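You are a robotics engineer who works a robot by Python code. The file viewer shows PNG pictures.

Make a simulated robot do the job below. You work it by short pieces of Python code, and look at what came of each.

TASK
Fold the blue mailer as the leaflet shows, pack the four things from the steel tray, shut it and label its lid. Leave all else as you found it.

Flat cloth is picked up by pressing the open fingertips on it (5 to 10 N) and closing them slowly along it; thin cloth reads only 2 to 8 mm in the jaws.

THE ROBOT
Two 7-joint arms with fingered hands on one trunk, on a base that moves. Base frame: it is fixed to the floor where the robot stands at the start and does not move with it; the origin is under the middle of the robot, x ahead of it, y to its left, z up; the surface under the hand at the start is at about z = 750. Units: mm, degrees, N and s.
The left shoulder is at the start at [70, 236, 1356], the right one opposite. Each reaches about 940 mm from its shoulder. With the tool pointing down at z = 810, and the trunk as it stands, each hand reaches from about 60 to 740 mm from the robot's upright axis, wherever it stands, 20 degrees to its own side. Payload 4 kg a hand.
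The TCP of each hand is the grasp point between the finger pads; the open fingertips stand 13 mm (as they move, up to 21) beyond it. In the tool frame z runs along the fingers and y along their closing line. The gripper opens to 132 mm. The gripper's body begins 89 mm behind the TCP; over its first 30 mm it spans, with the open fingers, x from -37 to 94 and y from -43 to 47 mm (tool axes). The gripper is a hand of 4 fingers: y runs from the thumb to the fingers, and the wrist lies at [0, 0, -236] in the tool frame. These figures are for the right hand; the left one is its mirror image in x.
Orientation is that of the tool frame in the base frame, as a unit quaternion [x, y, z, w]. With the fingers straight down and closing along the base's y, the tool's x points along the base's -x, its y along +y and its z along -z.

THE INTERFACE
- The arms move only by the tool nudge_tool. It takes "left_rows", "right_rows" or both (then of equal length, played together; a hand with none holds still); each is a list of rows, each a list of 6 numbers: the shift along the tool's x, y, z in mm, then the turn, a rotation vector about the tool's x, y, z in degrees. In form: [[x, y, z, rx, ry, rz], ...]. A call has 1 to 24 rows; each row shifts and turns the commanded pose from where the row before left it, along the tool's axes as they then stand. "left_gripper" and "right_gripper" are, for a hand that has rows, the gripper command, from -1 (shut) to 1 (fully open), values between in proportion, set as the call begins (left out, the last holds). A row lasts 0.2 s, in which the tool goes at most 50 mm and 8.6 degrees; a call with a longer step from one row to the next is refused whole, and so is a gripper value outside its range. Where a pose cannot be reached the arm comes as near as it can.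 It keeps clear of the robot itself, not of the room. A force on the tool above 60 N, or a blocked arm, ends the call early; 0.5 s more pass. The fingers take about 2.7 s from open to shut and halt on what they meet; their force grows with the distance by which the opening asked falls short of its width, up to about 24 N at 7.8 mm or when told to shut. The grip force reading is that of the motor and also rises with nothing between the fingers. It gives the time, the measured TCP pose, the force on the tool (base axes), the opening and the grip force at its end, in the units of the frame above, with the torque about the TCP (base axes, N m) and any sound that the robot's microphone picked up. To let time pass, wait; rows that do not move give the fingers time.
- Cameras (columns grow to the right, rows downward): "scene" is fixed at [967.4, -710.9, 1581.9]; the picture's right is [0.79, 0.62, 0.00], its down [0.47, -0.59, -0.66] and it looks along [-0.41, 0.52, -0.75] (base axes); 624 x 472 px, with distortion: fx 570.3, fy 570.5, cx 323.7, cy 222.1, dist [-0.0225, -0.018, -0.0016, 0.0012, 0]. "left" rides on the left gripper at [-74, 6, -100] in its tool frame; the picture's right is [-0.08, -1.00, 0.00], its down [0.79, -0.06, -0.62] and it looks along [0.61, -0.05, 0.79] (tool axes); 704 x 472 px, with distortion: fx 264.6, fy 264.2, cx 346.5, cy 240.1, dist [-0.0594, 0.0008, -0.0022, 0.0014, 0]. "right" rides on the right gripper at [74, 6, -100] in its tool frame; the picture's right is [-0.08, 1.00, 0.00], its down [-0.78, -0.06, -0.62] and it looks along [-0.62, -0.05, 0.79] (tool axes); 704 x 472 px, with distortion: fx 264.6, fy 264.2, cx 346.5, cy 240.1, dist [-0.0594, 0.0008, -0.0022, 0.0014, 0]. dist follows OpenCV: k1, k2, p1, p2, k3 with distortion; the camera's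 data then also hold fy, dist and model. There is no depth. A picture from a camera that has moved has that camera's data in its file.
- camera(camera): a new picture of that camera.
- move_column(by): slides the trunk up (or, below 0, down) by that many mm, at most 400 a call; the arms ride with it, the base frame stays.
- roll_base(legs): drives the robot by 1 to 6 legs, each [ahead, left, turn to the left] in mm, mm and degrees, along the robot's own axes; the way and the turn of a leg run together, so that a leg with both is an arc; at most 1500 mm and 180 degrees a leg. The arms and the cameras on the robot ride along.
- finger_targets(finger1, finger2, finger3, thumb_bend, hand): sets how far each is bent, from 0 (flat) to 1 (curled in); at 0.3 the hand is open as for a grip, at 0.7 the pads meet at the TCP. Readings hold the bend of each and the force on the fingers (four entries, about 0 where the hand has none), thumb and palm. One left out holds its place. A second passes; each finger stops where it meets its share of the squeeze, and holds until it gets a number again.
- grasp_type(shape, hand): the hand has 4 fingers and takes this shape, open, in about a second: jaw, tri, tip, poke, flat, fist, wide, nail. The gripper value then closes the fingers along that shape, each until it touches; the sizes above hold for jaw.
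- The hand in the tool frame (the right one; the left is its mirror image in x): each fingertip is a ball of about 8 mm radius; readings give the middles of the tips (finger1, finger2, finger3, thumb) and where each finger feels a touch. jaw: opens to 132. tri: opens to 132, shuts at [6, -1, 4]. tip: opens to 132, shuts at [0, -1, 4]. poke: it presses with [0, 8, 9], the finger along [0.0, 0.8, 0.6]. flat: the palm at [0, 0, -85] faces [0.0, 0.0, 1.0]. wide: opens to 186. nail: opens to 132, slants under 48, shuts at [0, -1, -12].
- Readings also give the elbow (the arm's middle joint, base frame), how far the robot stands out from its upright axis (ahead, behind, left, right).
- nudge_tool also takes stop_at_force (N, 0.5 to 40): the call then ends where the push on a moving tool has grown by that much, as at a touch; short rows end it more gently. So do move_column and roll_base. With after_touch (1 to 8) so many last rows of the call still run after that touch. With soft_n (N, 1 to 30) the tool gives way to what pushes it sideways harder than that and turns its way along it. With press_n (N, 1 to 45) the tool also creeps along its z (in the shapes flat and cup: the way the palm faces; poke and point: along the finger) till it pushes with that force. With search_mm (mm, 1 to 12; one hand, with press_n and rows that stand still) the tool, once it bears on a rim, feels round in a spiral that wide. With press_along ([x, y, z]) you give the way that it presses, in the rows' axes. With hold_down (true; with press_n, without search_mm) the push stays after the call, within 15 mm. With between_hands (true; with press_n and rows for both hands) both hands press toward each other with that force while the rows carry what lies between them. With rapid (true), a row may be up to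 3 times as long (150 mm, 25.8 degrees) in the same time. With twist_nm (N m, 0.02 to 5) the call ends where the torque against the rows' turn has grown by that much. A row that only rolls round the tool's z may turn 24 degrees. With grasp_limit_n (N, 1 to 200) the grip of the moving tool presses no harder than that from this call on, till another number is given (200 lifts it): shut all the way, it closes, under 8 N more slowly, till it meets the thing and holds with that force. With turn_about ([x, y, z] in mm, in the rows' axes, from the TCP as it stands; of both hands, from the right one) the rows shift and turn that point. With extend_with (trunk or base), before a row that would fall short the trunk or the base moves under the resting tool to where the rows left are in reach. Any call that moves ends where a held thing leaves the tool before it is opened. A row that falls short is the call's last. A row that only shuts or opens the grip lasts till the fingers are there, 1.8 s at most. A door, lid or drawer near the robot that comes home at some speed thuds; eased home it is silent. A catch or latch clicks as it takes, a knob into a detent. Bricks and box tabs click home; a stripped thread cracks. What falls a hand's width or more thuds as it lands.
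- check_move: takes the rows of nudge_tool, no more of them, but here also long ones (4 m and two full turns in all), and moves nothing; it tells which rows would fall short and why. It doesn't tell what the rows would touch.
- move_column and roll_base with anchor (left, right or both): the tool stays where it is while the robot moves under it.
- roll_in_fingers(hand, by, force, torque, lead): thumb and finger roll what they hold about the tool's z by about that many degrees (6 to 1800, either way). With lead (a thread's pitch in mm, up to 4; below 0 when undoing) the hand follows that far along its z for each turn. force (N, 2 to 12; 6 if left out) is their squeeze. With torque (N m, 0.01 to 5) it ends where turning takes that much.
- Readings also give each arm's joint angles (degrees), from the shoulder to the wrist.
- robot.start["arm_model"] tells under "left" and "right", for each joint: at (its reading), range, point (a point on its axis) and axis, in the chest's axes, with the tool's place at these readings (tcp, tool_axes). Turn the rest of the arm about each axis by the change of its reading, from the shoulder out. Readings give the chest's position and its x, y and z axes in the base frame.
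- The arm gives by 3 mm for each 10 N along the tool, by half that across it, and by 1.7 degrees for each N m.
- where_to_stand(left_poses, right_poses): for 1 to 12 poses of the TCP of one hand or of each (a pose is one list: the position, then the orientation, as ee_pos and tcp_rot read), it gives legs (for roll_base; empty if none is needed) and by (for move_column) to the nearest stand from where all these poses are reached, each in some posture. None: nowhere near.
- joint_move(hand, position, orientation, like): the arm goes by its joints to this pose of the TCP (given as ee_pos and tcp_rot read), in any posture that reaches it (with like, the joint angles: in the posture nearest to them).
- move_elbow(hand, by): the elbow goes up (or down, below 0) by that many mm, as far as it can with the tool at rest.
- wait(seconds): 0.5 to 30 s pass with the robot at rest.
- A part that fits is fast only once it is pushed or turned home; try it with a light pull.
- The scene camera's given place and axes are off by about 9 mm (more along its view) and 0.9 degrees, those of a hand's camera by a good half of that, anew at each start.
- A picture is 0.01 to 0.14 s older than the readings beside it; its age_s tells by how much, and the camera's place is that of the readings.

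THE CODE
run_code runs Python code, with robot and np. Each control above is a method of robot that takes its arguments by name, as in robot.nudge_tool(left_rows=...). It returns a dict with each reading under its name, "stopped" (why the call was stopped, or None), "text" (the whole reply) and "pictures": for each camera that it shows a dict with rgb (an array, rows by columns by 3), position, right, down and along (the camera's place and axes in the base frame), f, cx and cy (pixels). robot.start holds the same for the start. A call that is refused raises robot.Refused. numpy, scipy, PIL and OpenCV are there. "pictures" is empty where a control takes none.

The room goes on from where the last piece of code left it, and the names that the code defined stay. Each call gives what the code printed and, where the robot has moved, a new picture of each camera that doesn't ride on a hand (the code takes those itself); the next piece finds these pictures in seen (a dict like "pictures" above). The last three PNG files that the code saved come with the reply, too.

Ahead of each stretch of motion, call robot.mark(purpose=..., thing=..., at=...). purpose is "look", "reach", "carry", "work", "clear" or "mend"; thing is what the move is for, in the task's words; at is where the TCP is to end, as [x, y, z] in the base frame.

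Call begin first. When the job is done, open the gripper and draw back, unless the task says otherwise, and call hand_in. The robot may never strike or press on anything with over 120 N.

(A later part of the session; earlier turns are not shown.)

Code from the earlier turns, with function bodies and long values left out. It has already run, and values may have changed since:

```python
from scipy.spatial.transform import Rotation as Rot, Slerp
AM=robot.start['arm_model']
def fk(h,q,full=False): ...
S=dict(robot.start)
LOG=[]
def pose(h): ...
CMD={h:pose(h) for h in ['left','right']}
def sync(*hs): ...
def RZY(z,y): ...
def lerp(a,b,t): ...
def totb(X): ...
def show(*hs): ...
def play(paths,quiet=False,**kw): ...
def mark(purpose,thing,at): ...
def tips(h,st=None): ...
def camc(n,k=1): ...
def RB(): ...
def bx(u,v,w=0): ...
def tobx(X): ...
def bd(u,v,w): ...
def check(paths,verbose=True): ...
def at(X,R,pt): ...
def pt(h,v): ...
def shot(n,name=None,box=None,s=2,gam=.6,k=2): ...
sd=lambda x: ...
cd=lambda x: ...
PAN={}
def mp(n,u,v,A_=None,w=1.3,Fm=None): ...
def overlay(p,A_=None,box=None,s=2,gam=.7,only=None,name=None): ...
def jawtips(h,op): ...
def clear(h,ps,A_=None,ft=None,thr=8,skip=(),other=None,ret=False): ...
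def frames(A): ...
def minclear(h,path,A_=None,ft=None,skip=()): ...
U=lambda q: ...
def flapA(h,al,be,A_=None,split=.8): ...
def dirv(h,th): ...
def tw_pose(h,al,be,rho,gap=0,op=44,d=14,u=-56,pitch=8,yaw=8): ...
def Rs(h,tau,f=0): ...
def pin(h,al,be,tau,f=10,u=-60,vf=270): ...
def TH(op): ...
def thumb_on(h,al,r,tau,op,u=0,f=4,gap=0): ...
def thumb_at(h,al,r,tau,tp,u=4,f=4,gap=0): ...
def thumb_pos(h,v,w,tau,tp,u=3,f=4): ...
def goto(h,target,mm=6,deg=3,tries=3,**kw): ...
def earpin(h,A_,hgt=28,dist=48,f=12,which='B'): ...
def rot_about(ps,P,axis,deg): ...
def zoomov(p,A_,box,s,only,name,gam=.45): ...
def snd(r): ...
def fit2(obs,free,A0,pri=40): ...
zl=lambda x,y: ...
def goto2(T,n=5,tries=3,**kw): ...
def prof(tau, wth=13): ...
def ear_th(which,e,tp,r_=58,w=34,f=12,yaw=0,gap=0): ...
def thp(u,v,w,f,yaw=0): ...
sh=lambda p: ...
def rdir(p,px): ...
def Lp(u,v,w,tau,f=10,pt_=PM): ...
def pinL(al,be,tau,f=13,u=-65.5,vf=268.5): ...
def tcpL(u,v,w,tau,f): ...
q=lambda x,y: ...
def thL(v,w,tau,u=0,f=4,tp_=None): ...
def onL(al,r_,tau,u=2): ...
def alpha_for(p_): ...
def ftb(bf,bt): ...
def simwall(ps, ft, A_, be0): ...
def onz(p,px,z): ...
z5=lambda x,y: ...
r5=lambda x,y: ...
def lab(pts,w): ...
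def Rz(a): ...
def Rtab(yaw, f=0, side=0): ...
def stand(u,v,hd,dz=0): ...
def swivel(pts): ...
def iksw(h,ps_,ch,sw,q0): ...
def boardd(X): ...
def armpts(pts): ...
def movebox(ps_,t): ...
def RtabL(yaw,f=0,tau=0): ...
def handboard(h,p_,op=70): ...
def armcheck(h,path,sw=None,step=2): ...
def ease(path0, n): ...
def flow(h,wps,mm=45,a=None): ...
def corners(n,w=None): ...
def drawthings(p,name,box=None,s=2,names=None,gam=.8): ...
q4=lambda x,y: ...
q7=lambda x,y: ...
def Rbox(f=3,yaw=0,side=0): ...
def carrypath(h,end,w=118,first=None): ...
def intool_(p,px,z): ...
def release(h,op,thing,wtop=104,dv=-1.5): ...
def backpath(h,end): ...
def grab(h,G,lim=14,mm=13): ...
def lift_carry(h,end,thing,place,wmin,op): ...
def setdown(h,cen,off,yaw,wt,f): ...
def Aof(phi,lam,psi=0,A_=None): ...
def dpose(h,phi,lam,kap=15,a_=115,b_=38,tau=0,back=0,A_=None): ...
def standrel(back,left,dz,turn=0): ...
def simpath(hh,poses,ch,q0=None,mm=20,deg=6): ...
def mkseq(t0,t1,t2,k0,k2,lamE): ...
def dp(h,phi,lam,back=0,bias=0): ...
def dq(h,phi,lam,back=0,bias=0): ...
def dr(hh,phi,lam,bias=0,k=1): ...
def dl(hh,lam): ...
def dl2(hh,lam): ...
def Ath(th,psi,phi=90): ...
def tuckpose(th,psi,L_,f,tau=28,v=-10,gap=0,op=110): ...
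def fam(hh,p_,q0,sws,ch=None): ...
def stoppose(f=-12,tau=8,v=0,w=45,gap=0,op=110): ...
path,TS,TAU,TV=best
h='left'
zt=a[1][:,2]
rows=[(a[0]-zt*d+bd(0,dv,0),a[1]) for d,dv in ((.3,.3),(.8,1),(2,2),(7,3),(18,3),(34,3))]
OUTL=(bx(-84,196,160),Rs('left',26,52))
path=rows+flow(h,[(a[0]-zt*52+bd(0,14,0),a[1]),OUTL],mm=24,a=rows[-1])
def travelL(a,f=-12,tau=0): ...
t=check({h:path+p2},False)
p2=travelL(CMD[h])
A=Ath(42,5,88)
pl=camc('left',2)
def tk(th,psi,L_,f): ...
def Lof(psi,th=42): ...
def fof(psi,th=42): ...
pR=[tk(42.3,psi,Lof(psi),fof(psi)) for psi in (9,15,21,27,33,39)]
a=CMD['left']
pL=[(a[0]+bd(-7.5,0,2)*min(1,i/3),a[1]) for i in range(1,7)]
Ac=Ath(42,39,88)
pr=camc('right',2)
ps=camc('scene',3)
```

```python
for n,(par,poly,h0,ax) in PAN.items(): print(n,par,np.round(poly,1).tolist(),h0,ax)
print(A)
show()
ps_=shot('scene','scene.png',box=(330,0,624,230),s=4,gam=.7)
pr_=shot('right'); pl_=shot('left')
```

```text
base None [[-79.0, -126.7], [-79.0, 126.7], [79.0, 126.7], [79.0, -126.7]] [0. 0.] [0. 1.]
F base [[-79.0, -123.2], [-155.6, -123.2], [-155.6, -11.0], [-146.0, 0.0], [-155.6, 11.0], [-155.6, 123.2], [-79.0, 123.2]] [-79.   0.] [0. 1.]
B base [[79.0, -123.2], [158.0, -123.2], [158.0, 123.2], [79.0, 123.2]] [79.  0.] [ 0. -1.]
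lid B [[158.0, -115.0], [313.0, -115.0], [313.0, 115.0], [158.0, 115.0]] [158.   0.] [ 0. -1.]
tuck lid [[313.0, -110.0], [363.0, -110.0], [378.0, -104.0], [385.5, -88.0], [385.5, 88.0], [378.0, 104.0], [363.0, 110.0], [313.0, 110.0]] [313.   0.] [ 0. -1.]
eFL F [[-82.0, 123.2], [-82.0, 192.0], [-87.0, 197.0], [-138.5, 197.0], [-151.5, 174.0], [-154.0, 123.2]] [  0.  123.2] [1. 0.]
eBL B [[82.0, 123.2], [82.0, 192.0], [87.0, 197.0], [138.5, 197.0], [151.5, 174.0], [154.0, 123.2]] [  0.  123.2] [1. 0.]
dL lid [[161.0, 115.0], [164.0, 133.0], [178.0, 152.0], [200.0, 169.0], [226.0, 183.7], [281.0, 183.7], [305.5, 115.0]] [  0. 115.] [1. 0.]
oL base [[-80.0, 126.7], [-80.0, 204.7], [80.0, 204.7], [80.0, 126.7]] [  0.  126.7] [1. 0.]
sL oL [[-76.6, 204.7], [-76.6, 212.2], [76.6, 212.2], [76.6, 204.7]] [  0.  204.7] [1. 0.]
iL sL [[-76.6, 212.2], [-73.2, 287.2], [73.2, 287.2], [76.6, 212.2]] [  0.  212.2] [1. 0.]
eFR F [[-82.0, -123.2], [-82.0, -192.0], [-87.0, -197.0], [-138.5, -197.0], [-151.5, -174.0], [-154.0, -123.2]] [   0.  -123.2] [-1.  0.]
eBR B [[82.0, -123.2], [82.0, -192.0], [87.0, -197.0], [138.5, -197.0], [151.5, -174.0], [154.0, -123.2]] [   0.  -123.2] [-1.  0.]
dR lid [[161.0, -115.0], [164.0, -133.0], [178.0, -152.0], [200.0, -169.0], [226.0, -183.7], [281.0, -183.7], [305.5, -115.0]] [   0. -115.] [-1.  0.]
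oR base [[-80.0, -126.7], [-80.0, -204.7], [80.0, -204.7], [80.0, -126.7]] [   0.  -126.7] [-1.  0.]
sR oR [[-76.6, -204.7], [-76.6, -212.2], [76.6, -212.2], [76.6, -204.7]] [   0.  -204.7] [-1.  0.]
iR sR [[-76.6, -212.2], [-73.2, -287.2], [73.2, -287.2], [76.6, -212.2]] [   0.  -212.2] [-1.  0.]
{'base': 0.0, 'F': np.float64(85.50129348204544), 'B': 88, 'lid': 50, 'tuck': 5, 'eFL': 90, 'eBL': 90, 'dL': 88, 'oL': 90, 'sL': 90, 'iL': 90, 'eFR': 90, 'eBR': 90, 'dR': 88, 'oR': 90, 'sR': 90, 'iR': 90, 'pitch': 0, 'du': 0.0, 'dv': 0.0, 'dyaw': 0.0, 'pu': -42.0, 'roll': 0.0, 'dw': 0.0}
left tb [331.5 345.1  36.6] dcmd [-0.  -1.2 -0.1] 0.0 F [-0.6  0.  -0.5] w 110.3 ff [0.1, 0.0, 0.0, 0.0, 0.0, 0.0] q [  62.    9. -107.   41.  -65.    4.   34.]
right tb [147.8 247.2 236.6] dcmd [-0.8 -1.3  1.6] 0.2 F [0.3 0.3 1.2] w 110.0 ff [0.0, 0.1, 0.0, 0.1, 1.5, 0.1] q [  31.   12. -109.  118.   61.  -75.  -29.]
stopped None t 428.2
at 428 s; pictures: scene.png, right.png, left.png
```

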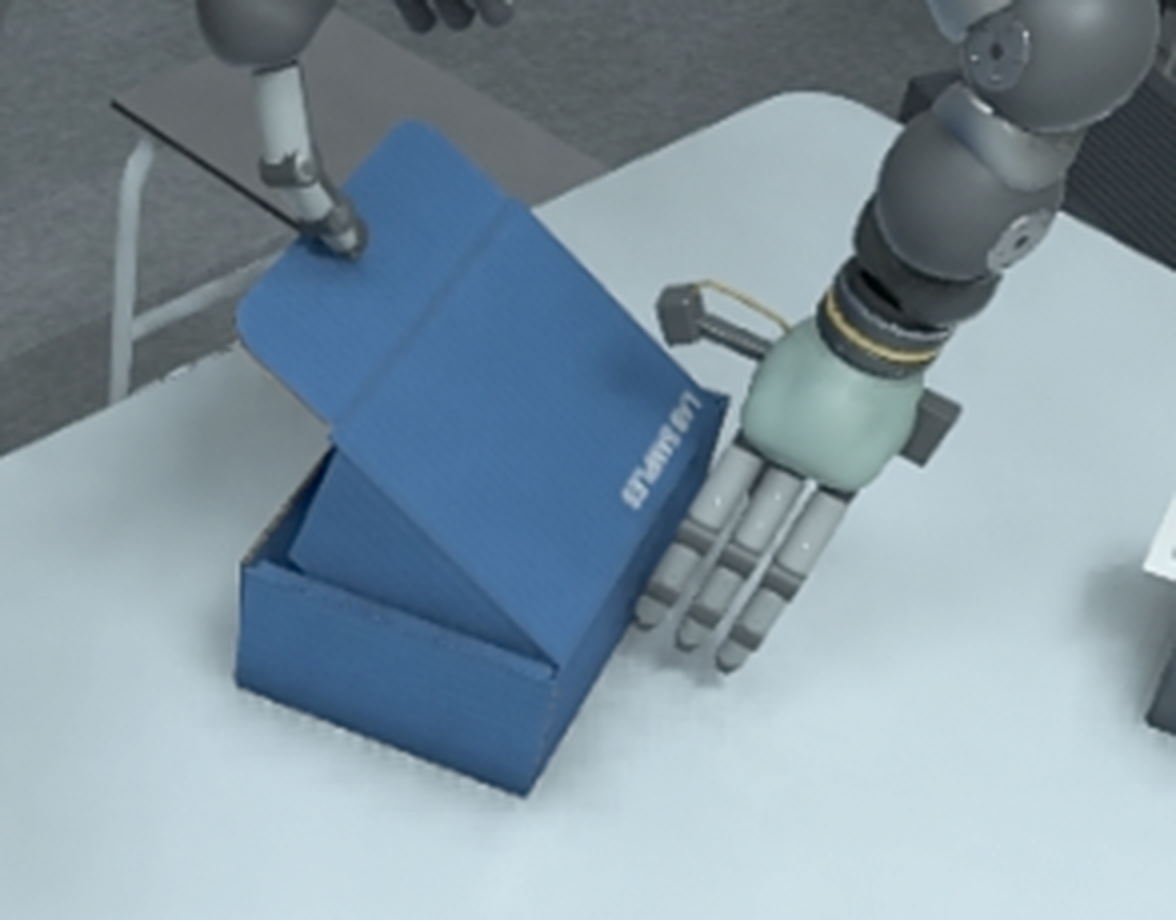

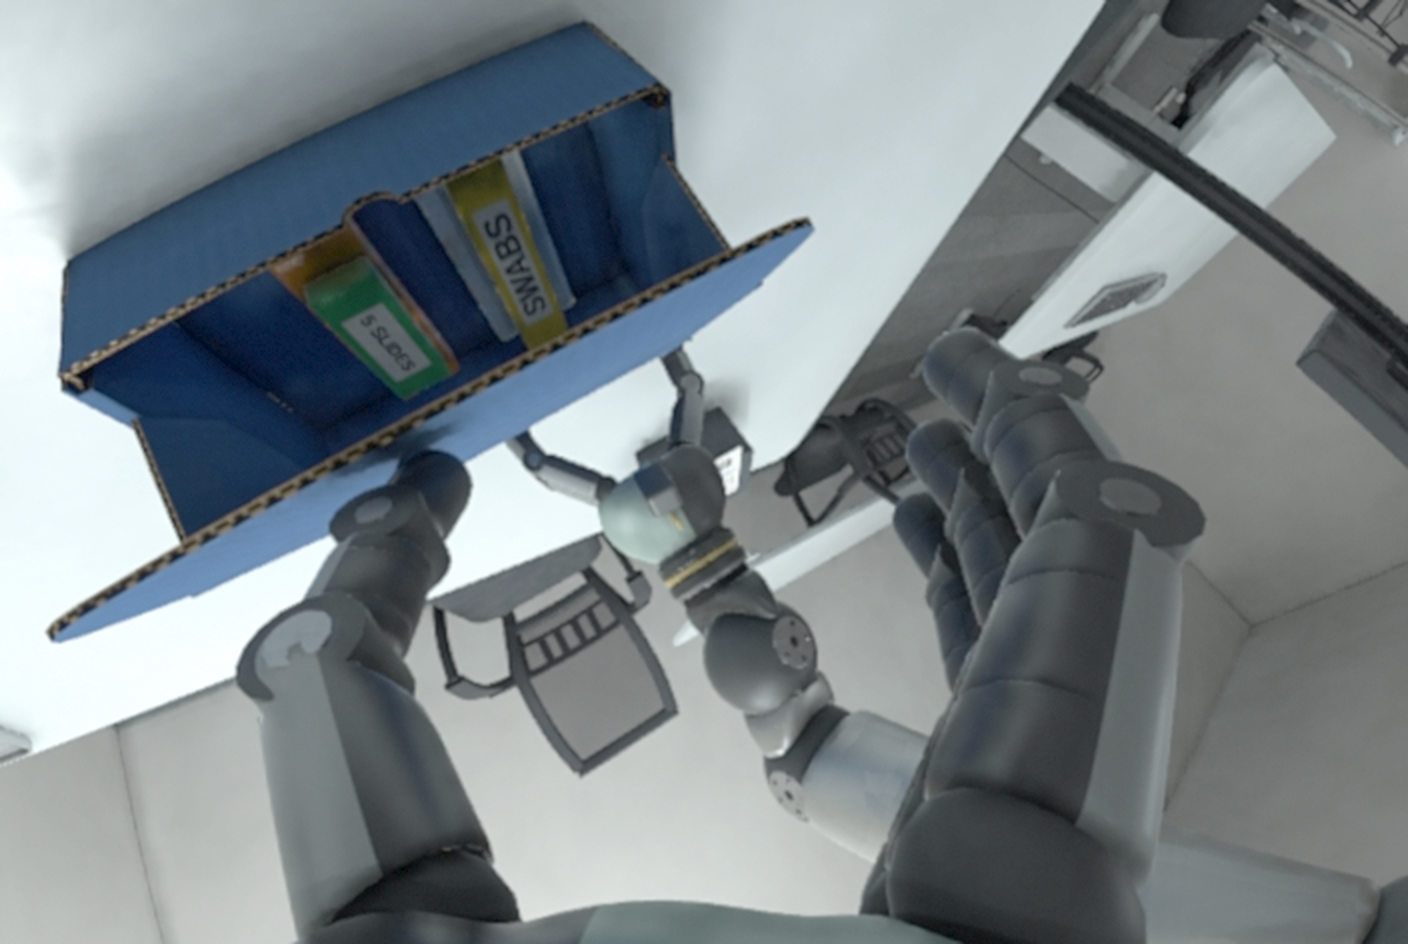

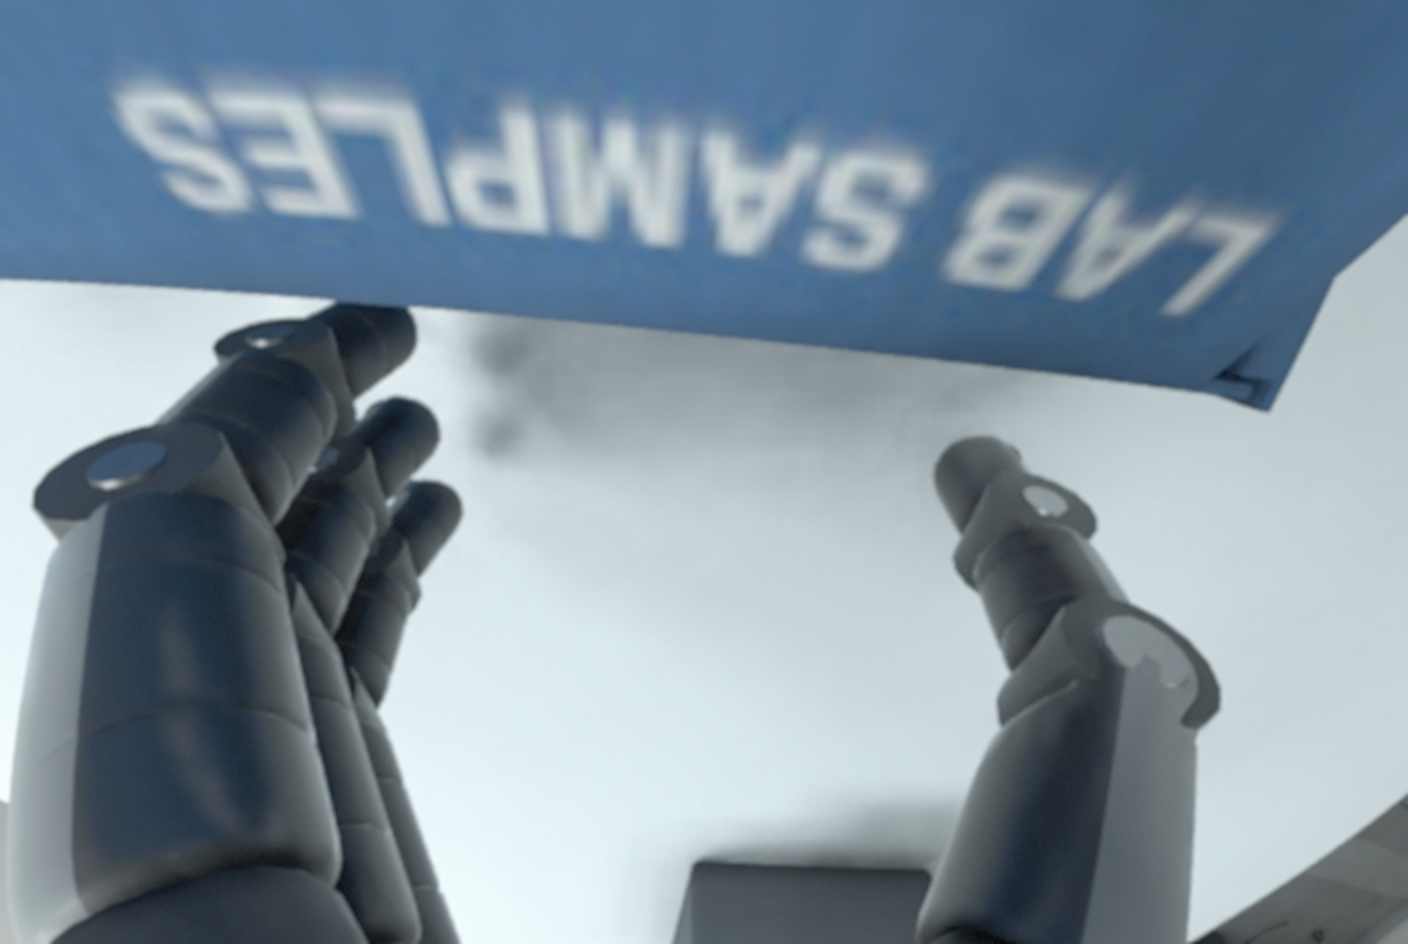

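```python
sp=lambda x,y:(330+(x+.5)/4-.5,(y+.5)/4-.5)
obs=[(ps_,'lid',313,-115,0,sp(332,433)),(ps_,'lid',313,115,0,sp(526,205)),(ps_,'lid',158,-115,0,sp(556,667)),(ps_,'dR',281,-183.7,0,sp(292,556)),
     (pr_,'dR',281,-183.7,1.3,q(136,424),.5),(pr_,'dL',281,183.7,1.3,q(667,160),.5),(pr_,'F',-155.6,-123.2,1.3,q(66,378),.5),(pr_,'F',-155.6,123.2,1.3,q(664,90),.5),
     (pr_,'tuck',385.5,-88,1.3,q(80,615),.25),(pr_,'tuck',385.5,88,1.3,q(785,228),.25)]
A1=fit2(obs,['lid','tuck','du','dv','dyaw'],Ath(34,12,88))
print('theta',180-A1['B']-A1['lid'])
overlay(ps_,A1,box=(350,0,604,210),s=5,name='o1.png'); overlay(pr_,A1,name='o2.png',only=['lid','tuck','F','dL','dR'])
print(tobx(tips('right')).round(1), S.get('right_touch'), tobx(tips('left')).round(1))
```

```text
{'lid': np.float64(59.9), 'tuck': np.float64(3.6), 'du': np.float64(-1.8), 'dv': np.float64(-1.2), 'dyaw': np.float64(-1.9)}
[[-0.5, 0.9], [-1.0, -1.5], [2.2, 0.3], [-0.3, 1.1], [0.8, -0.1], [1.0, 1.2], [-2.3, -1.1], [0.5, -0.6], [0.6, -1.2], [-0.9, 1.3]]
theta 32.13131087777314
[[-110.9  101.5  253.8]
 [ -90.8   96.4  263. ]
 [ -70.5   90.4  272.9]
 [ -93.1  -15.2  202.7]] [None, None, None, [6.0, -71.4, 13.1]] [[ 90.5  -9.7  35.3]
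 [112.5  -9.1  31.1]
 [135.8  -8.8  25.9]
 [113.3 117.5  33. ]]
at 428 s; pictures: o1.png, o2.png
```

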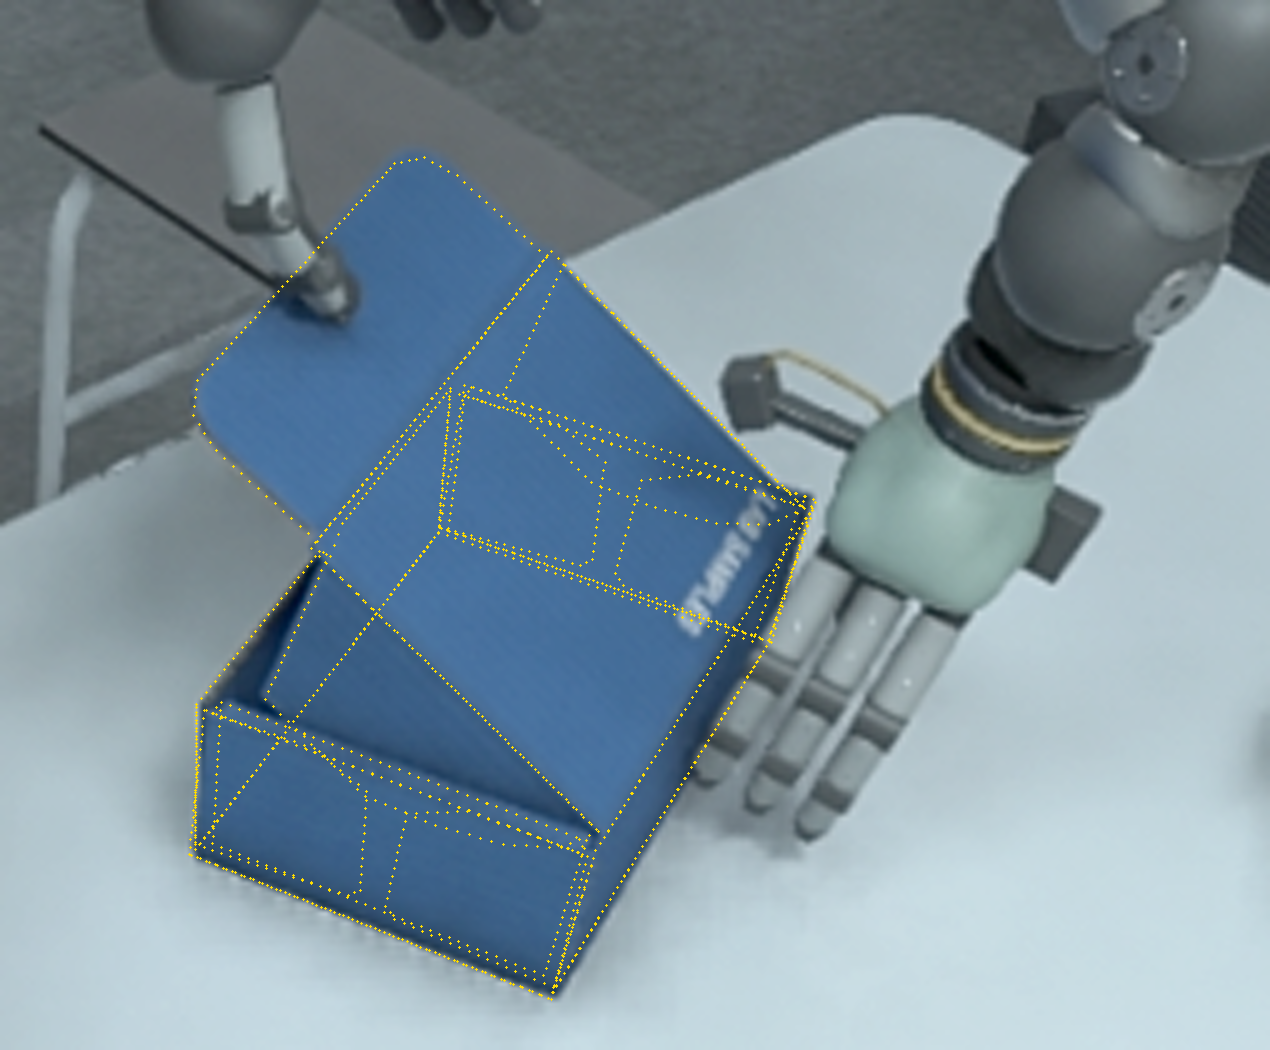

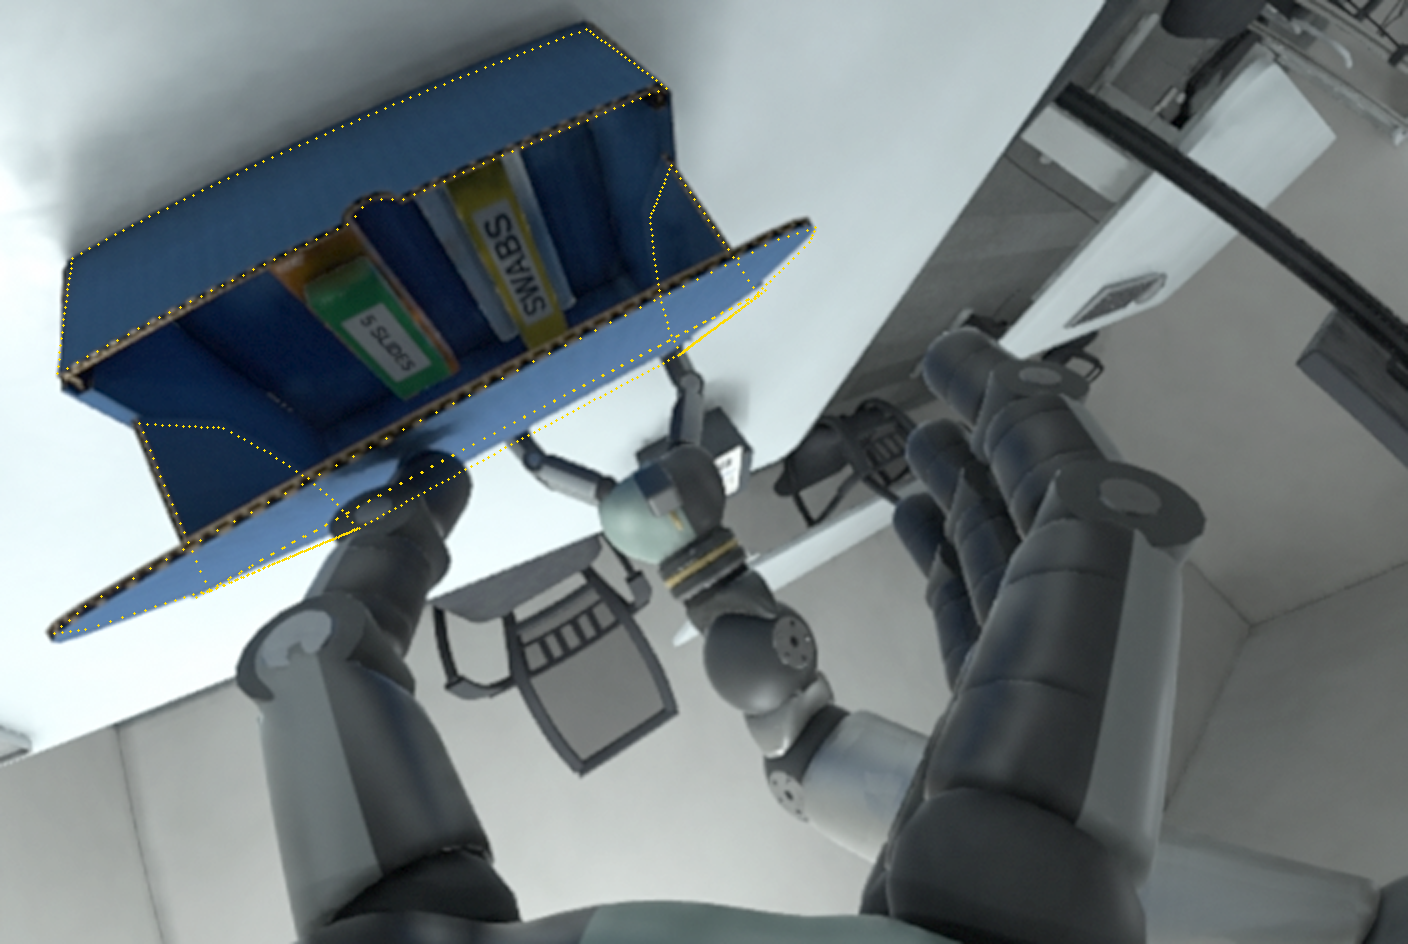

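```python
A['du']=-1.0
def inpanel(n,X,A_):
    R_,t_=frames(A_)[n]; return (tobx(X)-t_)@R_
print('thumb in tuck',inpanel('tuck',tips('right')[3],A1)-[313,0,0],'tool',S['right_fingertips'][3], 'elbow',totb(np.array(S['right_elbow'])) if 'right_elbow' in S else list(S.keys()))
from scipy.optimize import brentq
def thw(psi,phi=88):
    c=mp('F',-155.6,-15,A,w=0)
    return brentq(lambda th: inpanel('tuck',c,Ath(th,psi,phi))[2]-2.7,-3,15)
for psi in (4,10,20,30,40,50,60,70,75): 
    th=thw(psi); print(psi,round(th,1),(inpanel('tuck',mp('F',-155.6,-15,A,w=0),Ath(th,psi))[0]-313).round(1))
```

```text
thumb in tuck [ 55.4 -17.  -14. ] tool [0.5, -63.6, 2.5] elbow [ 269.8 -165.   386. ]
4 -0.1 13.2
10 0.3 13.5
20 1.2 14.3
30 2.2 15.7
40 3.3 17.7
50 4.8 20.7
60 6.9 25.5
70 10.0 33.3
75 12.1 39.0
at 428 s; pictures: none, as the robot has not moved
```

```python
print(len(LOG))
for i,s in enumerate(LOG):
    for hh in ('left','right'):
        t=s.get(hh+'_touch')
        if not t: continue
        ft=np.array(s[hh+'_fingertips']); R=Rot.from_quat(s[hh+'_tcp_rot']).as_matrix(); F=np.array(s[hh+'_contact_force'])
        for k,x in enumerate(t):
            if x is None or k>3: continue
            d=np.array(x)-ft[k]
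            if np.linalg.norm(d)<18 and (k==3 or i%3==0) and s[hh+'_grip_width']>60:
                print(i,round(s['clock']),hh[0],k,'op',round(s[hh+'_grip_width']),'d',d.round(0),round(np.linalg.norm(d),1),'Ftool',(-R.T@F).round(1))
```

```text
l [1.3 3.6 2.9]
54 130 r 0 op 131 d [4. 4. 7.] 8.8 Ftool [ 3.4  0.4 20.9]
54 130 r 3 op 131 d [ 2. -2.  7.] 7.6 Ftool [ 3.4  0.4 20.9]
55 132 l 3 op 65 d [3. 3. 7.] 7.7 Ftool [0.9 2.9 3.3]
55 132 r 3 op 132 d [ 2. -3.  7.] 8.0 Ftool [ 3.3  0.3 21.8]
56 134 l 3 op 66 d [3. 3. 7.] 7.8 Ftool [1.5 2.6 4.3]
56 134 r 3 op 132 d [ 2. -3.  7.] 8.1 Ftool [ 3.2 -0.2 20.6]
57 137 r 0 op 132 d [3. 4. 7.] 8.4 Ftool [ 2.9  0.6 22.2]
57 137 r 3 op 132 d [ 2. -2.  7.] 7.6 Ftool [ 2.9  0.6 22.2]
58 140 r 3 op 131 d [ 3. -5.  8.] 9.6 Ftool [ 2.9  1.5 22. ]
59 144 r 3 op 131 d [ 2. -4.  8.] 9.8 Ftool [ 2.1  0.3 21.9]
60 146 r 0 op 131 d [2. 5. 6.] 7.9 Ftool [ 2.7  1.4 21.1]
60 146 r 3 op 131 d [ 2. -4.  8.] 9.5 Ftool [ 2.7  1.4 21.1]
61 150 r 3 op 131 d [ 2. -3.  6.] 7.4 Ftool [ 3.   0.5 22.3]
62 152 r 3 op 131 d [ 3. -2.  7.] 7.6 Ftool [ 3.3 -0.2 21.3]
63 153 l 1 op 132 d [-0.  0.  7.] 7.3 Ftool [-1.1 -0.2  2.3]
63 153 l 2 op 132 d [0. 1. 8.] 8.1 Ftool [-1.1 -0.2  2.3]
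63 153 l 3 op 132 d [ 0. -0.  9.] 8.7 Ftool [-1.1 -0.2  2.3]
63 153 r 0 op 131 d [4. 4. 6.] 8.1 Ftool [ 2.5 -0.1 21.6]
63 153 r 3 op 131 d [ 2. -3.  6.] 7.3 Ftool [ 2.5 -0.1 21.6]
64 154 l 3 op 131 d [ 2. -1.  6.] 6.2 Ftool [ 0.5  0.9 17.5]
64 154 r 3 op 131 d [ 2. -2.  7.] 7.8 Ftool [ 3.5 -0.7 20.6]
65 157 l 3 op 131 d [-1. -2.  8.] 8.2 Ftool [ 0.7  1.3 19.3]
66 161 l 0 op 131 d [-0.  2.  7.] 7.4 Ftool [ 0.3  1.2 21.7]
66 161 l 1 op 131 d [-0.  2.  6.] 6.4 Ftool [ 0.3  1.2 21.7]
66 161 l 2 op 131 d [0. 1. 5.] 5.1 Ftool [ 0.3  1.2 21.7]
66 161 l 3 op 131 d [-1. -3.  8.] 9.0 Ftool [ 0.3  1.2 21.7]
66 161 r 0 op 131 d [5. 8. 7.] 11.7 Ftool [ 0.7  0.9 -0.6]
67 164 l 3 op 132 d [ 0. -0.  7.] 6.6 Ftool [ 1.   1.4 19.2]
68 167 l 3 op 132 d [ 0. -1.  5.] 5.3 Ftool [ 0.1 -0.1 19.2]
69 169 l 0 op 132 d [-0. -0.  7.] 6.6 Ftool [ 0.6  1.2 19.9]
69 169 l 1 op 132 d [1. 0. 6.] 6.1 Ftool [ 0.6  1.2 19.9]
69 169 l 2 op 132 d [1. 0. 6.] 6.3 Ftool [ 0.6  1.2 19.9]
69 169 l 3 op 132 d [ 0. -1.  6.] 6.4 Ftool [ 0.6  1.2 19.9]
70 172 l 3 op 132 d [-0. -0.  7.] 7.1 Ftool [ 0.7  2.8 19.9]
71 175 l 3 op 132 d [-0. -2.  8.] 8.2 Ftool [ 0.4  1.4 22.4]
72 178 l 0 op 131 d [-1.  0.  6.] 6.3 Ftool [-0.7 -0.3 19. ]
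72 178 l 1 op 131 d [0. 1. 6.] 6.2 Ftool [-0.7 -0.3 19. ]
72 178 l 2 op 131 d [0. 2. 6.] 6.3 Ftool [-0.7 -0.3 19. ]
72 178 l 3 op 131 d [-1. -1.  7.] 7.3 Ftool [-0.7 -0.3 19. ]
73 180 l 3 op 132 d [ 0. -1.  7.] 7.3 Ftool [ 0.7 -0.6 20.4]
74 182 l 3 op 132 d [ 1. -0.  7.] 6.7 Ftool [-0.5  0.4 20.4]
75 186 l 0 op 131 d [-0.  1.  6.] 5.8 Ftool [ 0.2  2.3 19.2]
75 186 l 1 op 131 d [1. 0. 5.] 5.2 Ftool [ 0.2  2.3 19.2]
75 186 l 2 op 131 d [-0. -0.  6.] 5.5 Ftool [ 0.2  2.3 19.2]
75 186 l 3 op 131 d [-0. -1.  8.] 7.7 Ftool [ 0.2  2.3 19.2]
75 186 r 3 op 106 d [-1.  4.  6.] 6.6 Ftool [0.7 1.7 0.3]
76 188 l 3 op 132 d [ 0. -0.  7.] 7.3 Ftool [ 1.6  1.9 19.5]
76 188 r 3 op 62 d [-0.  7.  1.] 7.5 Ftool [1.3 3.5 1.2]
77 189 l 3 op 132 d [0. 0. 6.] 6.2 Ftool [-0.3  1.3 21. ]
77 189 r 3 op 96 d [0. 9. 2.] 9.3 Ftool [ 0.2  2.7 -0.9]
78 191 l 0 op 131 d [0. 1. 5.] 5.0 Ftool [ 0.4  1.8 19.3]
78 191 l 1 op 131 d [-0.  1.  6.] 6.1 Ftool [ 0.4  1.8 19.3]
78 191 l 2 op 131 d [0. 0. 6.] 6.4 Ftool [ 0.4  1.8 19.3]
78 191 l 3 op 131 d [-0. -2.  7.] 6.9 Ftool [ 0.4  1.8 19.3]
78 191 r 3 op 109 d [-0.  3.  6.] 6.6 Ftool [0.9 1.4 1.6]
79 192 l 3 op 132 d [ 1. -0.  5.] 5.2 Ftool [ 0.8  1.3 19.7]
79 192 r 3 op 68 d [1. 5. 7.] 8.8 Ftool [ 1.1 -0.3  2.6]
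80 193 l 3 op 131 d [ 0. -0.  5.] 4.9 Ftool [ 0.2  2.  19.6]
80 193 r 3 op 66 d [0. 6. 7.] 9.3 Ftool [ 0.7 -0.1  1.8]
81 194 l 0 op 132 d [0. 1. 7.] 6.9 Ftool [ 1.1  1.5 20.6]
81 194 l 1 op 132 d [ 1. -1.  6.] 6.4 Ftool [ 1.1  1.5 20.6]
81 194 l 2 op 132 d [-1.  0.  5.] 5.5 Ftool [ 1.1  1.5 20.6]
81 194 l 3 op 132 d [ 0. -1.  6.] 6.1 Ftool [ 1.1  1.5 20.6]
81 194 r 0 op 64 d [5. 2. 9.] 10.5 Ftool [ 0.3 -0.2  1.2]
82 196 l 3 op 130 d [1. 0. 8.] 8.1 Ftool [2.  0.8 4.9]
82 196 r 3 op 61 d [1. 7. 4.] 7.8 Ftool [ 0.5  1.  11.5]
83 197 l 3 op 132 d [0. 0. 8.] 8.4 Ftool [ 0.3 -0.2  2.2]
83 197 r 3 op 63 d [0. 6. 6.] 8.1 Ftool [0.3 0.7 3.4]
84 198 l 0 op 131 d [-2.  1.  6.] 6.5 Ftool [ 1.1  1.8 21. ]
84 198 l 1 op 131 d [1. 0. 7.] 6.9 Ftool [ 1.1  1.8 21. ]
84 198 l 2 op 131 d [-0.  0.  5.] 5.2 Ftool [ 1.1  1.8 21. ]
84 198 l 3 op 131 d [-0.  0.  7.] 7.0 Ftool [ 1.1  1.8 21. ]
84 198 r 0 op 62 d [4. 2. 9.] 10.1 Ftool [1.4 0.1 4.3]
84 198 r 3 op 62 d [1. 7. 6.] 8.8 Ftool [1.4 0.1 4.3]
85 199 l 3 op 132 d [-0. -0.  8.] 7.6 Ftool [ 1.6 -0.4 21.5]
86 201 l 3 op 132 d [-0.  0.  7.] 7.4 Ftool [ 0.7  1.2 21.4]
86 201 r 3 op 65 d [0. 8. 4.] 9.1 Ftool [ 0.3 -0.1  1.1]
87 202 l 0 op 132 d [-1. -0.  6.] 5.6 Ftool [ 0.5  2.6 19.7]
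87 202 l 1 op 132 d [-0.  0.  7.] 7.4 Ftool [ 0.5  2.6 19.7]
87 202 l 2 op 132 d [-0.  0.  6.] 5.5 Ftool [ 0.5  2.6 19.7]
87 202 l 3 op 132 d [ 0. -0.  7.] 7.5 Ftool [ 0.5  2.6 19.7]
87 202 r 0 op 66 d [5. 2. 9.] 10.7 Ftool [-0.1 -0.7  1.9]
88 204 l 3 op 132 d [-0.  0.  7.] 7.1 Ftool [ 0.8  2.4 20.8]
89 205 l 3 op 131 d [-0. -0.  7.] 7.1 Ftool [ 1.6  0.8 20.4]
90 206 l 0 op 132 d [-1.  0.  6.] 5.8 Ftool [ 0.8  1.7 21. ]
90 206 l 1 op 132 d [-0.  2.  6.] 6.6 Ftool [ 0.8  1.7 21. ]
90 206 l 2 op 132 d [-0.  1.  5.] 5.2 Ftool [ 0.8  1.7 21. ]
90 206 l 3 op 132 d [-0.  0.  7.] 7.1 Ftool [ 0.8  1.7 21. ]
90 206 r 0 op 64 d [ 6.  1. 10.] 11.4 Ftool [-0.1 -0.3  1.2]
93 212 r 0 op 64 d [ 6.  0. 10.] 11.4 Ftool [-0.  -0.4  1.7]
96 216 r 0 op 64 d [ 6.  1. 11.] 12.3 Ftool [ 0.4 -0.8  1.2]
123 260 r 0 op 131 d [-0.  4.  6.] 7.5 Ftool [ 0.   4.6 19.3]
123 260 r 1 op 131 d [ 0. -1.  7.] 6.7 Ftool [ 0.   4.6 19.3]
123 260 r 2 op 131 d [-0.  1.  6.] 6.6 Ftool [ 0.   4.6 19.3]
123 260 r 3 op 131 d [-0.  0.  9.] 8.7 Ftool [ 0.   4.6 19.3]
124 262 r 3 op 132 d [-1. -0.  7.] 7.5 Ftool [-1.2  2.2 19.5]
125 264 r 3 op 131 d [ 0. -0.  8.] 8.1 Ftool [-0.7  3.2 20.4]
126 268 r 0 op 131 d [-1.  3.  5.] 5.9 Ftool [-0.5  1.6 19.7]
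126 268 r 1 op 131 d [-0. -0.  7.] 6.7 Ftool [-0.5  1.6 19.7]
126 268 r 2 op 131 d [-0.  0.  7.] 6.7 Ftool [-0.5  1.6 19.7]
126 268 r 3 op 131 d [-0. -1.  8.] 7.9 Ftool [-0.5  1.6 19.7]
127 272 r 3 op 132 d [ 0. -1.  8.] 8.3 Ftool [ 0.   2.9 21.7]
128 273 r 3 op 131 d [ 0. -0.  7.] 7.3 Ftool [ 0.1  2.8 21. ]
129 274 r 0 op 132 d [1. 1. 6.] 6.5 Ftool [-0.6  2.3 22.4]
129 274 r 1 op 132 d [-0.  1.  5.] 5.4 Ftool [-0.6  2.3 22.4]
129 274 r 2 op 132 d [0. 1. 6.] 6.1 Ftool [-0.6  2.3 22.4]
129 274 r 3 op 132 d [0. 0. 8.] 8.0 Ftool [-0.6  2.3 22.4]
130 275 r 3 op 132 d [-0.  0. 10.] 10.5 Ftool [-1.2  2.5 18.5]
131 280 r 3 op 132 d [ 1. -1.  7.] 7.3 Ftool [-1.9 -0.5 19.5]
132 283 r 0 op 132 d [2. 1. 6.] 6.1 Ftool [ 0.5  1.2 19.8]
132 283 r 1 op 132 d [0. 2. 5.] 5.7 Ftool [ 0.5  1.2 19.8]
132 283 r 2 op 132 d [0. 1. 6.] 6.5 Ftool [ 0.5  1.2 19.8]
132 283 r 3 op 132 d [1. 0. 9.] 8.6 Ftool [ 0.5  1.2 19.8]
133 286 l 3 op 107 d [-0.  5.  6.] 7.8 Ftool [0.1 1.2 1.4]
133 286 r 3 op 132 d [-1.  0.  7.] 6.9 Ftool [ 0.7  1.8 20.6]
134 288 l 3 op 71 d [-0.  5.  8.] 9.7 Ftool [0.1 1.1 1.3]
134 288 r 3 op 132 d [-0.  0.  6.] 6.2 Ftool [-0.4  1.  20.6]
135 288 r 0 op 130 d [1. 2. 5.] 5.8 Ftool [-0.1  1.3 19. ]
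135 288 r 1 op 130 d [0. 1. 6.] 6.4 Ftool [-0.1  1.3 19. ]
135 288 r 2 op 130 d [-0.  0.  7.] 7.0 Ftool [-0.1  1.3 19. ]
135 288 r 3 op 130 d [ 0. -0.  8.] 7.8 Ftool [-0.1  1.3 19. ]
136 292 r 3 op 130 d [-0. -0.  7.] 7.5 Ftool [-0.2  1.9 20.3]
137 294 r 3 op 132 d [0. 1. 6.] 6.4 Ftool [-0.6  2.1 20.2]
138 297 r 0 op 132 d [-0.  1.  6.] 5.8 Ftool [-1.2 -2.5 18.6]
138 297 r 1 op 132 d [0. 1. 5.] 5.0 Ftool [-1.2 -2.5 18.6]
138 297 r 2 op 132 d [0. 0. 7.] 6.8 Ftool [-1.2 -2.5 18.6]
138 297 r 3 op 132 d [ 0. -0.  7.] 7.4 Ftool [-1.2 -2.5 18.6]
139 299 r 3 op 131 d [1. 0. 8.] 7.7 Ftool [-1.3 -1.3 19.1]
140 300 r 3 op 132 d [ 1. -0.  8.] 8.5 Ftool [ 0.  -1.3 20.2]
146 317 r 3 op 61 d [ 6. -5. 10.] 12.7 Ftool [-0.5 -1.9  8.5]
192 423 r 3 op 110 d [ 6. -7.  9.] 12.9 Ftool [ 0.1 -0.3  0.3]
193 426 r 3 op 111 d [ 6. -6.  9.] 12.3 Ftool [ 1.4 -0.1  0.2]
194 428 r 3 op 110 d [ 6. -8. 11.] 14.3 Ftool [ 0.8 -0.7  0.7]
at 428 s; pictures: none, as the robot has not moved
```

```python
TT=np.array([0.3,-63.6,3.0])
def Rh(lean,azz,azy):
    z=np.array([sd(lean)*cd(azz),sd(lean)*sd(azz),-cd(lean)]); return RZY(bd(*z),bd(cd(azy),sd(azy),0))
def tp2(th,psi,L_,R,v=-3,extra=0):
    Aa=Ath(th,psi,88); n=mp('tuck',350,0,Aa,w=1)-mp('tuck',350,0,Aa,w=0); nt=R.T@n
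    nail=6*abs(nt[0])-7*nt[1]+9.7*nt[2]; g=max(9,nail)
    return at(mp('tuck',313+L_,v,Aa,w=-(g+extra)),R,TT),round(nail,1),Aa
def chest():
    return np.array(S['chest_position']) if 'chest_position' in S else None
print([k for k in S if 'chest' in k or 'elbow' in k])
sync('right'); R0=CMD['right'][1]; print(RB().T@R0)
RH=Rh(25,35,45)
key=[(20,4,56.5,lerp(CMD['right'],(CMD['right'][0],RH),.4)[1],-11),(8,4,57,lerp(CMD['right'],(CMD['right'][0],RH),.8)[1],-6),(0.5,6,57,RH,-3),
     (1.5,20,57,RH,-3),(2.6,30,57,RH,-3),(3.9,40,56,RH,-3),(5.7,50,55,RH,-3),(8.3,60,54,RH,-3),(13,69,53,RH,-3),(20,78,52.5,RH,-3),(27,87,52,RH,-3),(30,96,51.5,RH,-3),(29,104,50.5,RH,-3),(24,104,50,RH,-3),(21,101,50,RH,-3)]
KP=[]
for th,psi,L_,R,v in key:
    P_,nail,Aa=tp2(th,psi,L_,R,v); KP.append(P_)
    print(th,psi,'thumb',tobx(pt(P_,TT) if False else P_[0]+P_[1]@TT).round(0),'nail',nail,'tip',tobx(mp('tuck',385.5,0,Aa))[[0,2]].round(0),clear('right',P_,Aa,thr=14,other=('left',pose('left'))))
check({'right':KP})
```

```text
['left_elbow', 'right_elbow', 'chest position', 'chest axes']
[[-0.9  0.   0.5]
 [ 0.2  0.9  0.4]
 [-0.4  0.5 -0.8]]
20 4 thumb [-115.  -11.  163.] nail 13.3 tip [-135.  153.] tuck:thtip+4
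8 4 thumb [-129.   -6.  120.] nail 12.8 tip [-145.  107.] tuck:thtip+3
0.5 6 thumb [-132.   -3.   89.] nail 11.6 tip [-146.   75.] tuck:thtip+2
1.5 20 thumb [-132.   -3.   79.] nail 11.7 tip [-143.   61.] tuck:thtip+2
2.6 30 thumb [-131.   -3.   72.] nail 11.4 tip [-138.   54.] tuck:thtip+2
3.9 40 thumb [-126.   -3.   68.] nail 11.0 tip [-132.   48.] tuck:thtip+2
5.7 50 thumb [-121.   -3.   66.] nail 10.3 tip [-125.   45.] lid:f1tip+10 tuck:thtip+1
8.3 60 thumb [-115.   -3.   67.] nail 9.5 tip [-118.   46.] lid:f1tip+6 tuck:thtip+0 dL:f1tip+14
13 69 thumb [-108.   -3.   77.] nail 9.0 tip [-111.   55.] F:thtip+12 lid:f1tip+6 tuck:thtip-0 dL:f1tip+14
20 78 thumb [-101.   -3.   94.] nail 8.7 tip [-103.   72.] F:thtip+13 lid:f1tip+9 tuck:thtip-1
27 87 thumb [-92.  -3. 111.] nail 8.4 tip [-94.  88.] lid:f1tip+11 tuck:thtip-1
30 96 thumb [-84.  -3. 115.] nail 7.5 tip [-83.  92.] lid:f1tip+12 tuck:thtip-1
29 104 thumb [-78.  -3. 109.] nail 6.0 tip [-74.  85.] lid:f1tip+12 tuck:thtip-1
24 104 thumb [-80.  -3.  96.] nail 5.1 tip [-73.  72.] F:thtip+10 lid:f1tip+10 tuck:thtip-1
21 101 thumb [-83.  -3.  88.] nail 5.1 tip [-77.  64.] F:thtip+3 lid:f1tip+7 tuck:thtip-1
15 rows: every row is in reach
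right fingertips at the last pose, as now bent (base frame): [[544.0, 273.0, 886.0], [563.0, 260.0, 888.0], [582.0, 247.0, 890.0], [499.0, 163.0, 838.0]]
at 428 s; pictures: scene
```

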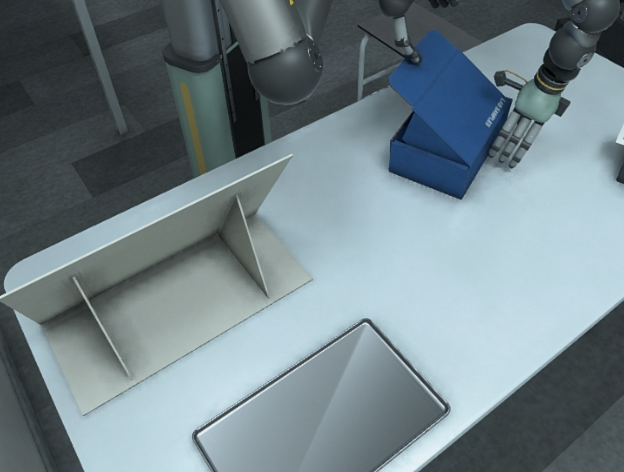

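```python
def chest(): return np.array(S['chest position'],float), np.array(S['chest axes'],float).T
q0=np.array(S['right_joint angles']); c,C=chest(); T,Rt,pts,axs=fk('right',q0,True); W=pts@C.T+c
print(totb(W[3]),totb(np.array(S['right_elbow'])),totb(C@T+c),totb(pose('right')[0]),'sw',swivel(pts),'board',boardd(armpts(W)).min()-55)
print(AM['right']['range'])
sw0=swivel(pts)
for i in (0,2,5,7,10,13):
    print(key[i][:2]); fam('right',KP[i],q0,[sw0-15,sw0,sw0+15])
for s in LOG[-8:]:
    print(round(s['clock']),np.round(s['right_joint angles']),totb(np.array(s['right_elbow'])).round(0),round(swivel(fk('right',np.array(s['right_joint angles']),True)[2])))
```

```text
[ 269.1 -162.   382.5] [ 269.8 -165.   386. ] [145.2 246.9 236.8] [147.8 247.2 236.6] sw 39.80319555221447 board 74.45829261216352
[[-66.0, 170.0], [-23.0, 147.0], [-147.0, 147.0], [2.0, 144.0], [-84.0, 84.0], [-115.0, 115.0], [-172.0, 172.0]]
(20, 4)
    sw25 e0.0 m21 c85 [ 18.   9. -98. 111.  63. -75. -30.] [ 203. -170.  353.]
    sw40 e0.0 m31 c74 [  30.   13. -104.  113.   35.  -79.    7.] [ 270. -164.  383.]
    sw55 e0.0 m31 c116 [ 41.  10. -98. 113. -42. -79.  82.] [ 313. -122.  420.]
(0.5, 6)
    sw25 e0.0 m34 c85 [ 16.  11. -86. 100.  12. -75.  31.] [ 201. -181.  352.]
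    sw40 e0.0 m33 c75 [ 27.  10. -90. 100. -24. -75.  72.] [ 255. -153.  376.]
    sw55 e0.0 m29 c110 [ 38.   6. -97.  98. -45. -70. 101.] [ 291. -109.  407.]
(3.9, 40)
    sw25 e0.0 m33 c87 [ 16.  10. -85.  97.  10. -72.  32.] [ 198. -180.  351.]
    sw40 e0.0 m33 c74 [ 27.  10. -91.  96. -16. -72.  65.] [ 251. -155.  374.]
    sw55 e0.0 m30 c105 [ 37.   7. -99.  95. -35. -68.  93.] [ 290. -116.  404.]
(8.3, 60)
    sw25 e0.0 m33 c87 [ 16.  10. -83.  96.   7. -71.  32.] [ 198. -178.  351.]
    sw40 e0.0 m33 c75 [ 27.  10. -89.  95. -17. -71.  64.] [ 251. -155.  374.]
    sw55 e0.0 m30 c104 [ 37.   7. -97.  94. -34. -67.  91.] [ 290. -117.  404.]
(27, 87)
    sw25 e0.0 m33 c84 [ 16.  10. -76. 101.  -4. -77.  38.] [ 204. -175.  353.]
    sw40 e0.0 m32 c79 [ 28.   9. -80.  99. -39. -74.  78.] [ 257. -145.  378.]
    sw55 e0.0 m30 c114 [ 38.   7. -89.  97. -53. -68. 102.] [ 297. -108.  411.]
(24, 104)
    sw25 e0.0 m32 c85 [ 16.   9. -75.  98.  -4. -74.  36.] [ 203. -172.  353.]
    sw40 e0.0 m32 c77 [ 27.   9. -80.  96. -31. -72.  70.] [ 256. -148.  377.]
    sw55 e0.0 m30 c109 [ 38.   7. -90.  95. -45. -67.  94.] [ 297. -114.  410.]
406 [  82.   22. -145.  131.   24.  -71.   37.] [ 437. -157.  536.] 107
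410 [-17.  31. -64. 119.  41. -20. -66.] [  96. -367.  303.] 6
414 [-29.  37. -62. 134.  54. -23. -65.] [  59. -421.  343.] -6
416 [-29.  37. -62. 134.  54. -23. -65.] [  58. -420.  421.] -7
419 [ 20.  14. -91. 122.  47. -77. -35.] [ 229. -196.  363.] 27
423 [ 20.  14. -91. 123.  48. -78. -35.] [ 232. -194.  365.] 28
426 [ 22.  14. -92. 123.  49. -78. -35.] [ 233. -187.  362.] 29
428 [  31.   12. -109.  118.   61.  -75.  -29.] [ 270. -165.  386.] 40
at 428 s; pictures: none, as the robot has not moved
```

```python
RH=Rh(27,36,45)
mid=lambda k:lerp(CMD['right'],(CMD['right'][0],RH),k)[1]
W1=[tp2(22,4,56,mid(.35),-12)[0],tp2(11,4,56,mid(.72),-7)[0],tp2(2,4,56.5,RH,-3)[0]]
W2=[tp2(th,psi,L_,RH)[0] for th,psi,L_ in [(0.8,10,57),(1.5,20,57),(2.6,30,57),(3.9,40,56),(5.7,50,55),(8.3,60,54)]]
p1=flow('right',W1,mm=16); t=check({'right':p1+W2})
if t.startswith('every'):
    mark('work','tuck flap of the blue mailer',W2[-1][0])
    r=play({'right':p1},quiet=True); show('right'); print(tobx(tips('right')[3]),S['right_touch'])
    pa=shot('right','a.png',k=1)
    if not r['stopped'] and S['right_finger forces'][4]>.6:
        r=play({'right':flow('right',W2,mm=5)},stop_at_force=14,quiet=True); show(); print(tobx(tips('right')[3]),S['right_touch'],S['right_fingertips'][3])
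ps_=shot('scene','scene.png',box=(330,0,624,230),s=4,gam=.7); pr_=shot('right')
```

```text
15 rows: every row is in reach
right fingertips at the last pose, as now bent (base frame): [[511.0, 267.0, 869.0], [530.0, 253.0, 871.0], [549.0, 240.0, 873.0], [467.0, 158.0, 817.0]]
right tb [148.2 251.3 128.3] dcmd [-0.2  4.8  0. ] 0.3 F [ 0.6 -0.7  0.6] w 110.3 ff [0.0, 0.0, 0.1, 0.1, 1.0, 0.1] q [  4.   5. -80. 100.  46. -70. -11.]
stopped None t 430.5
[-129.8    0.4   97. ] [None, None, None, [6.2, -71.4, 11.4]]
left tb [331.7 345.6  37.1] dcmd [ 0.2 -0.7  0.4] 0.3 F [1.4 1.1 0.5] w 110.3 ff [1.8, 0.0, 0.0, 0.0, 0.0, 0.0] q [  62.    9. -107.   40.  -65.    4.   34.]
right tb [161.8 253.5  99.7] dcmd [-1.5  0.4  1.4] 0.9 F [-3.6 -2.4  4. ] w 111.3 ff [0.0, 0.0, 0.0, 0.0, 5.9, 0.1] q [  0.   4. -72.  95.  37. -65.  -9.]
stopped None t 433.4
[-118.5   -4.6   67.9] [None, None, None, [-6.2, -75.4, 11.9]] [-0.2, -67.1, 2.9]
at 433 s; pictures: scene, a.png, scene.png, right.png
```

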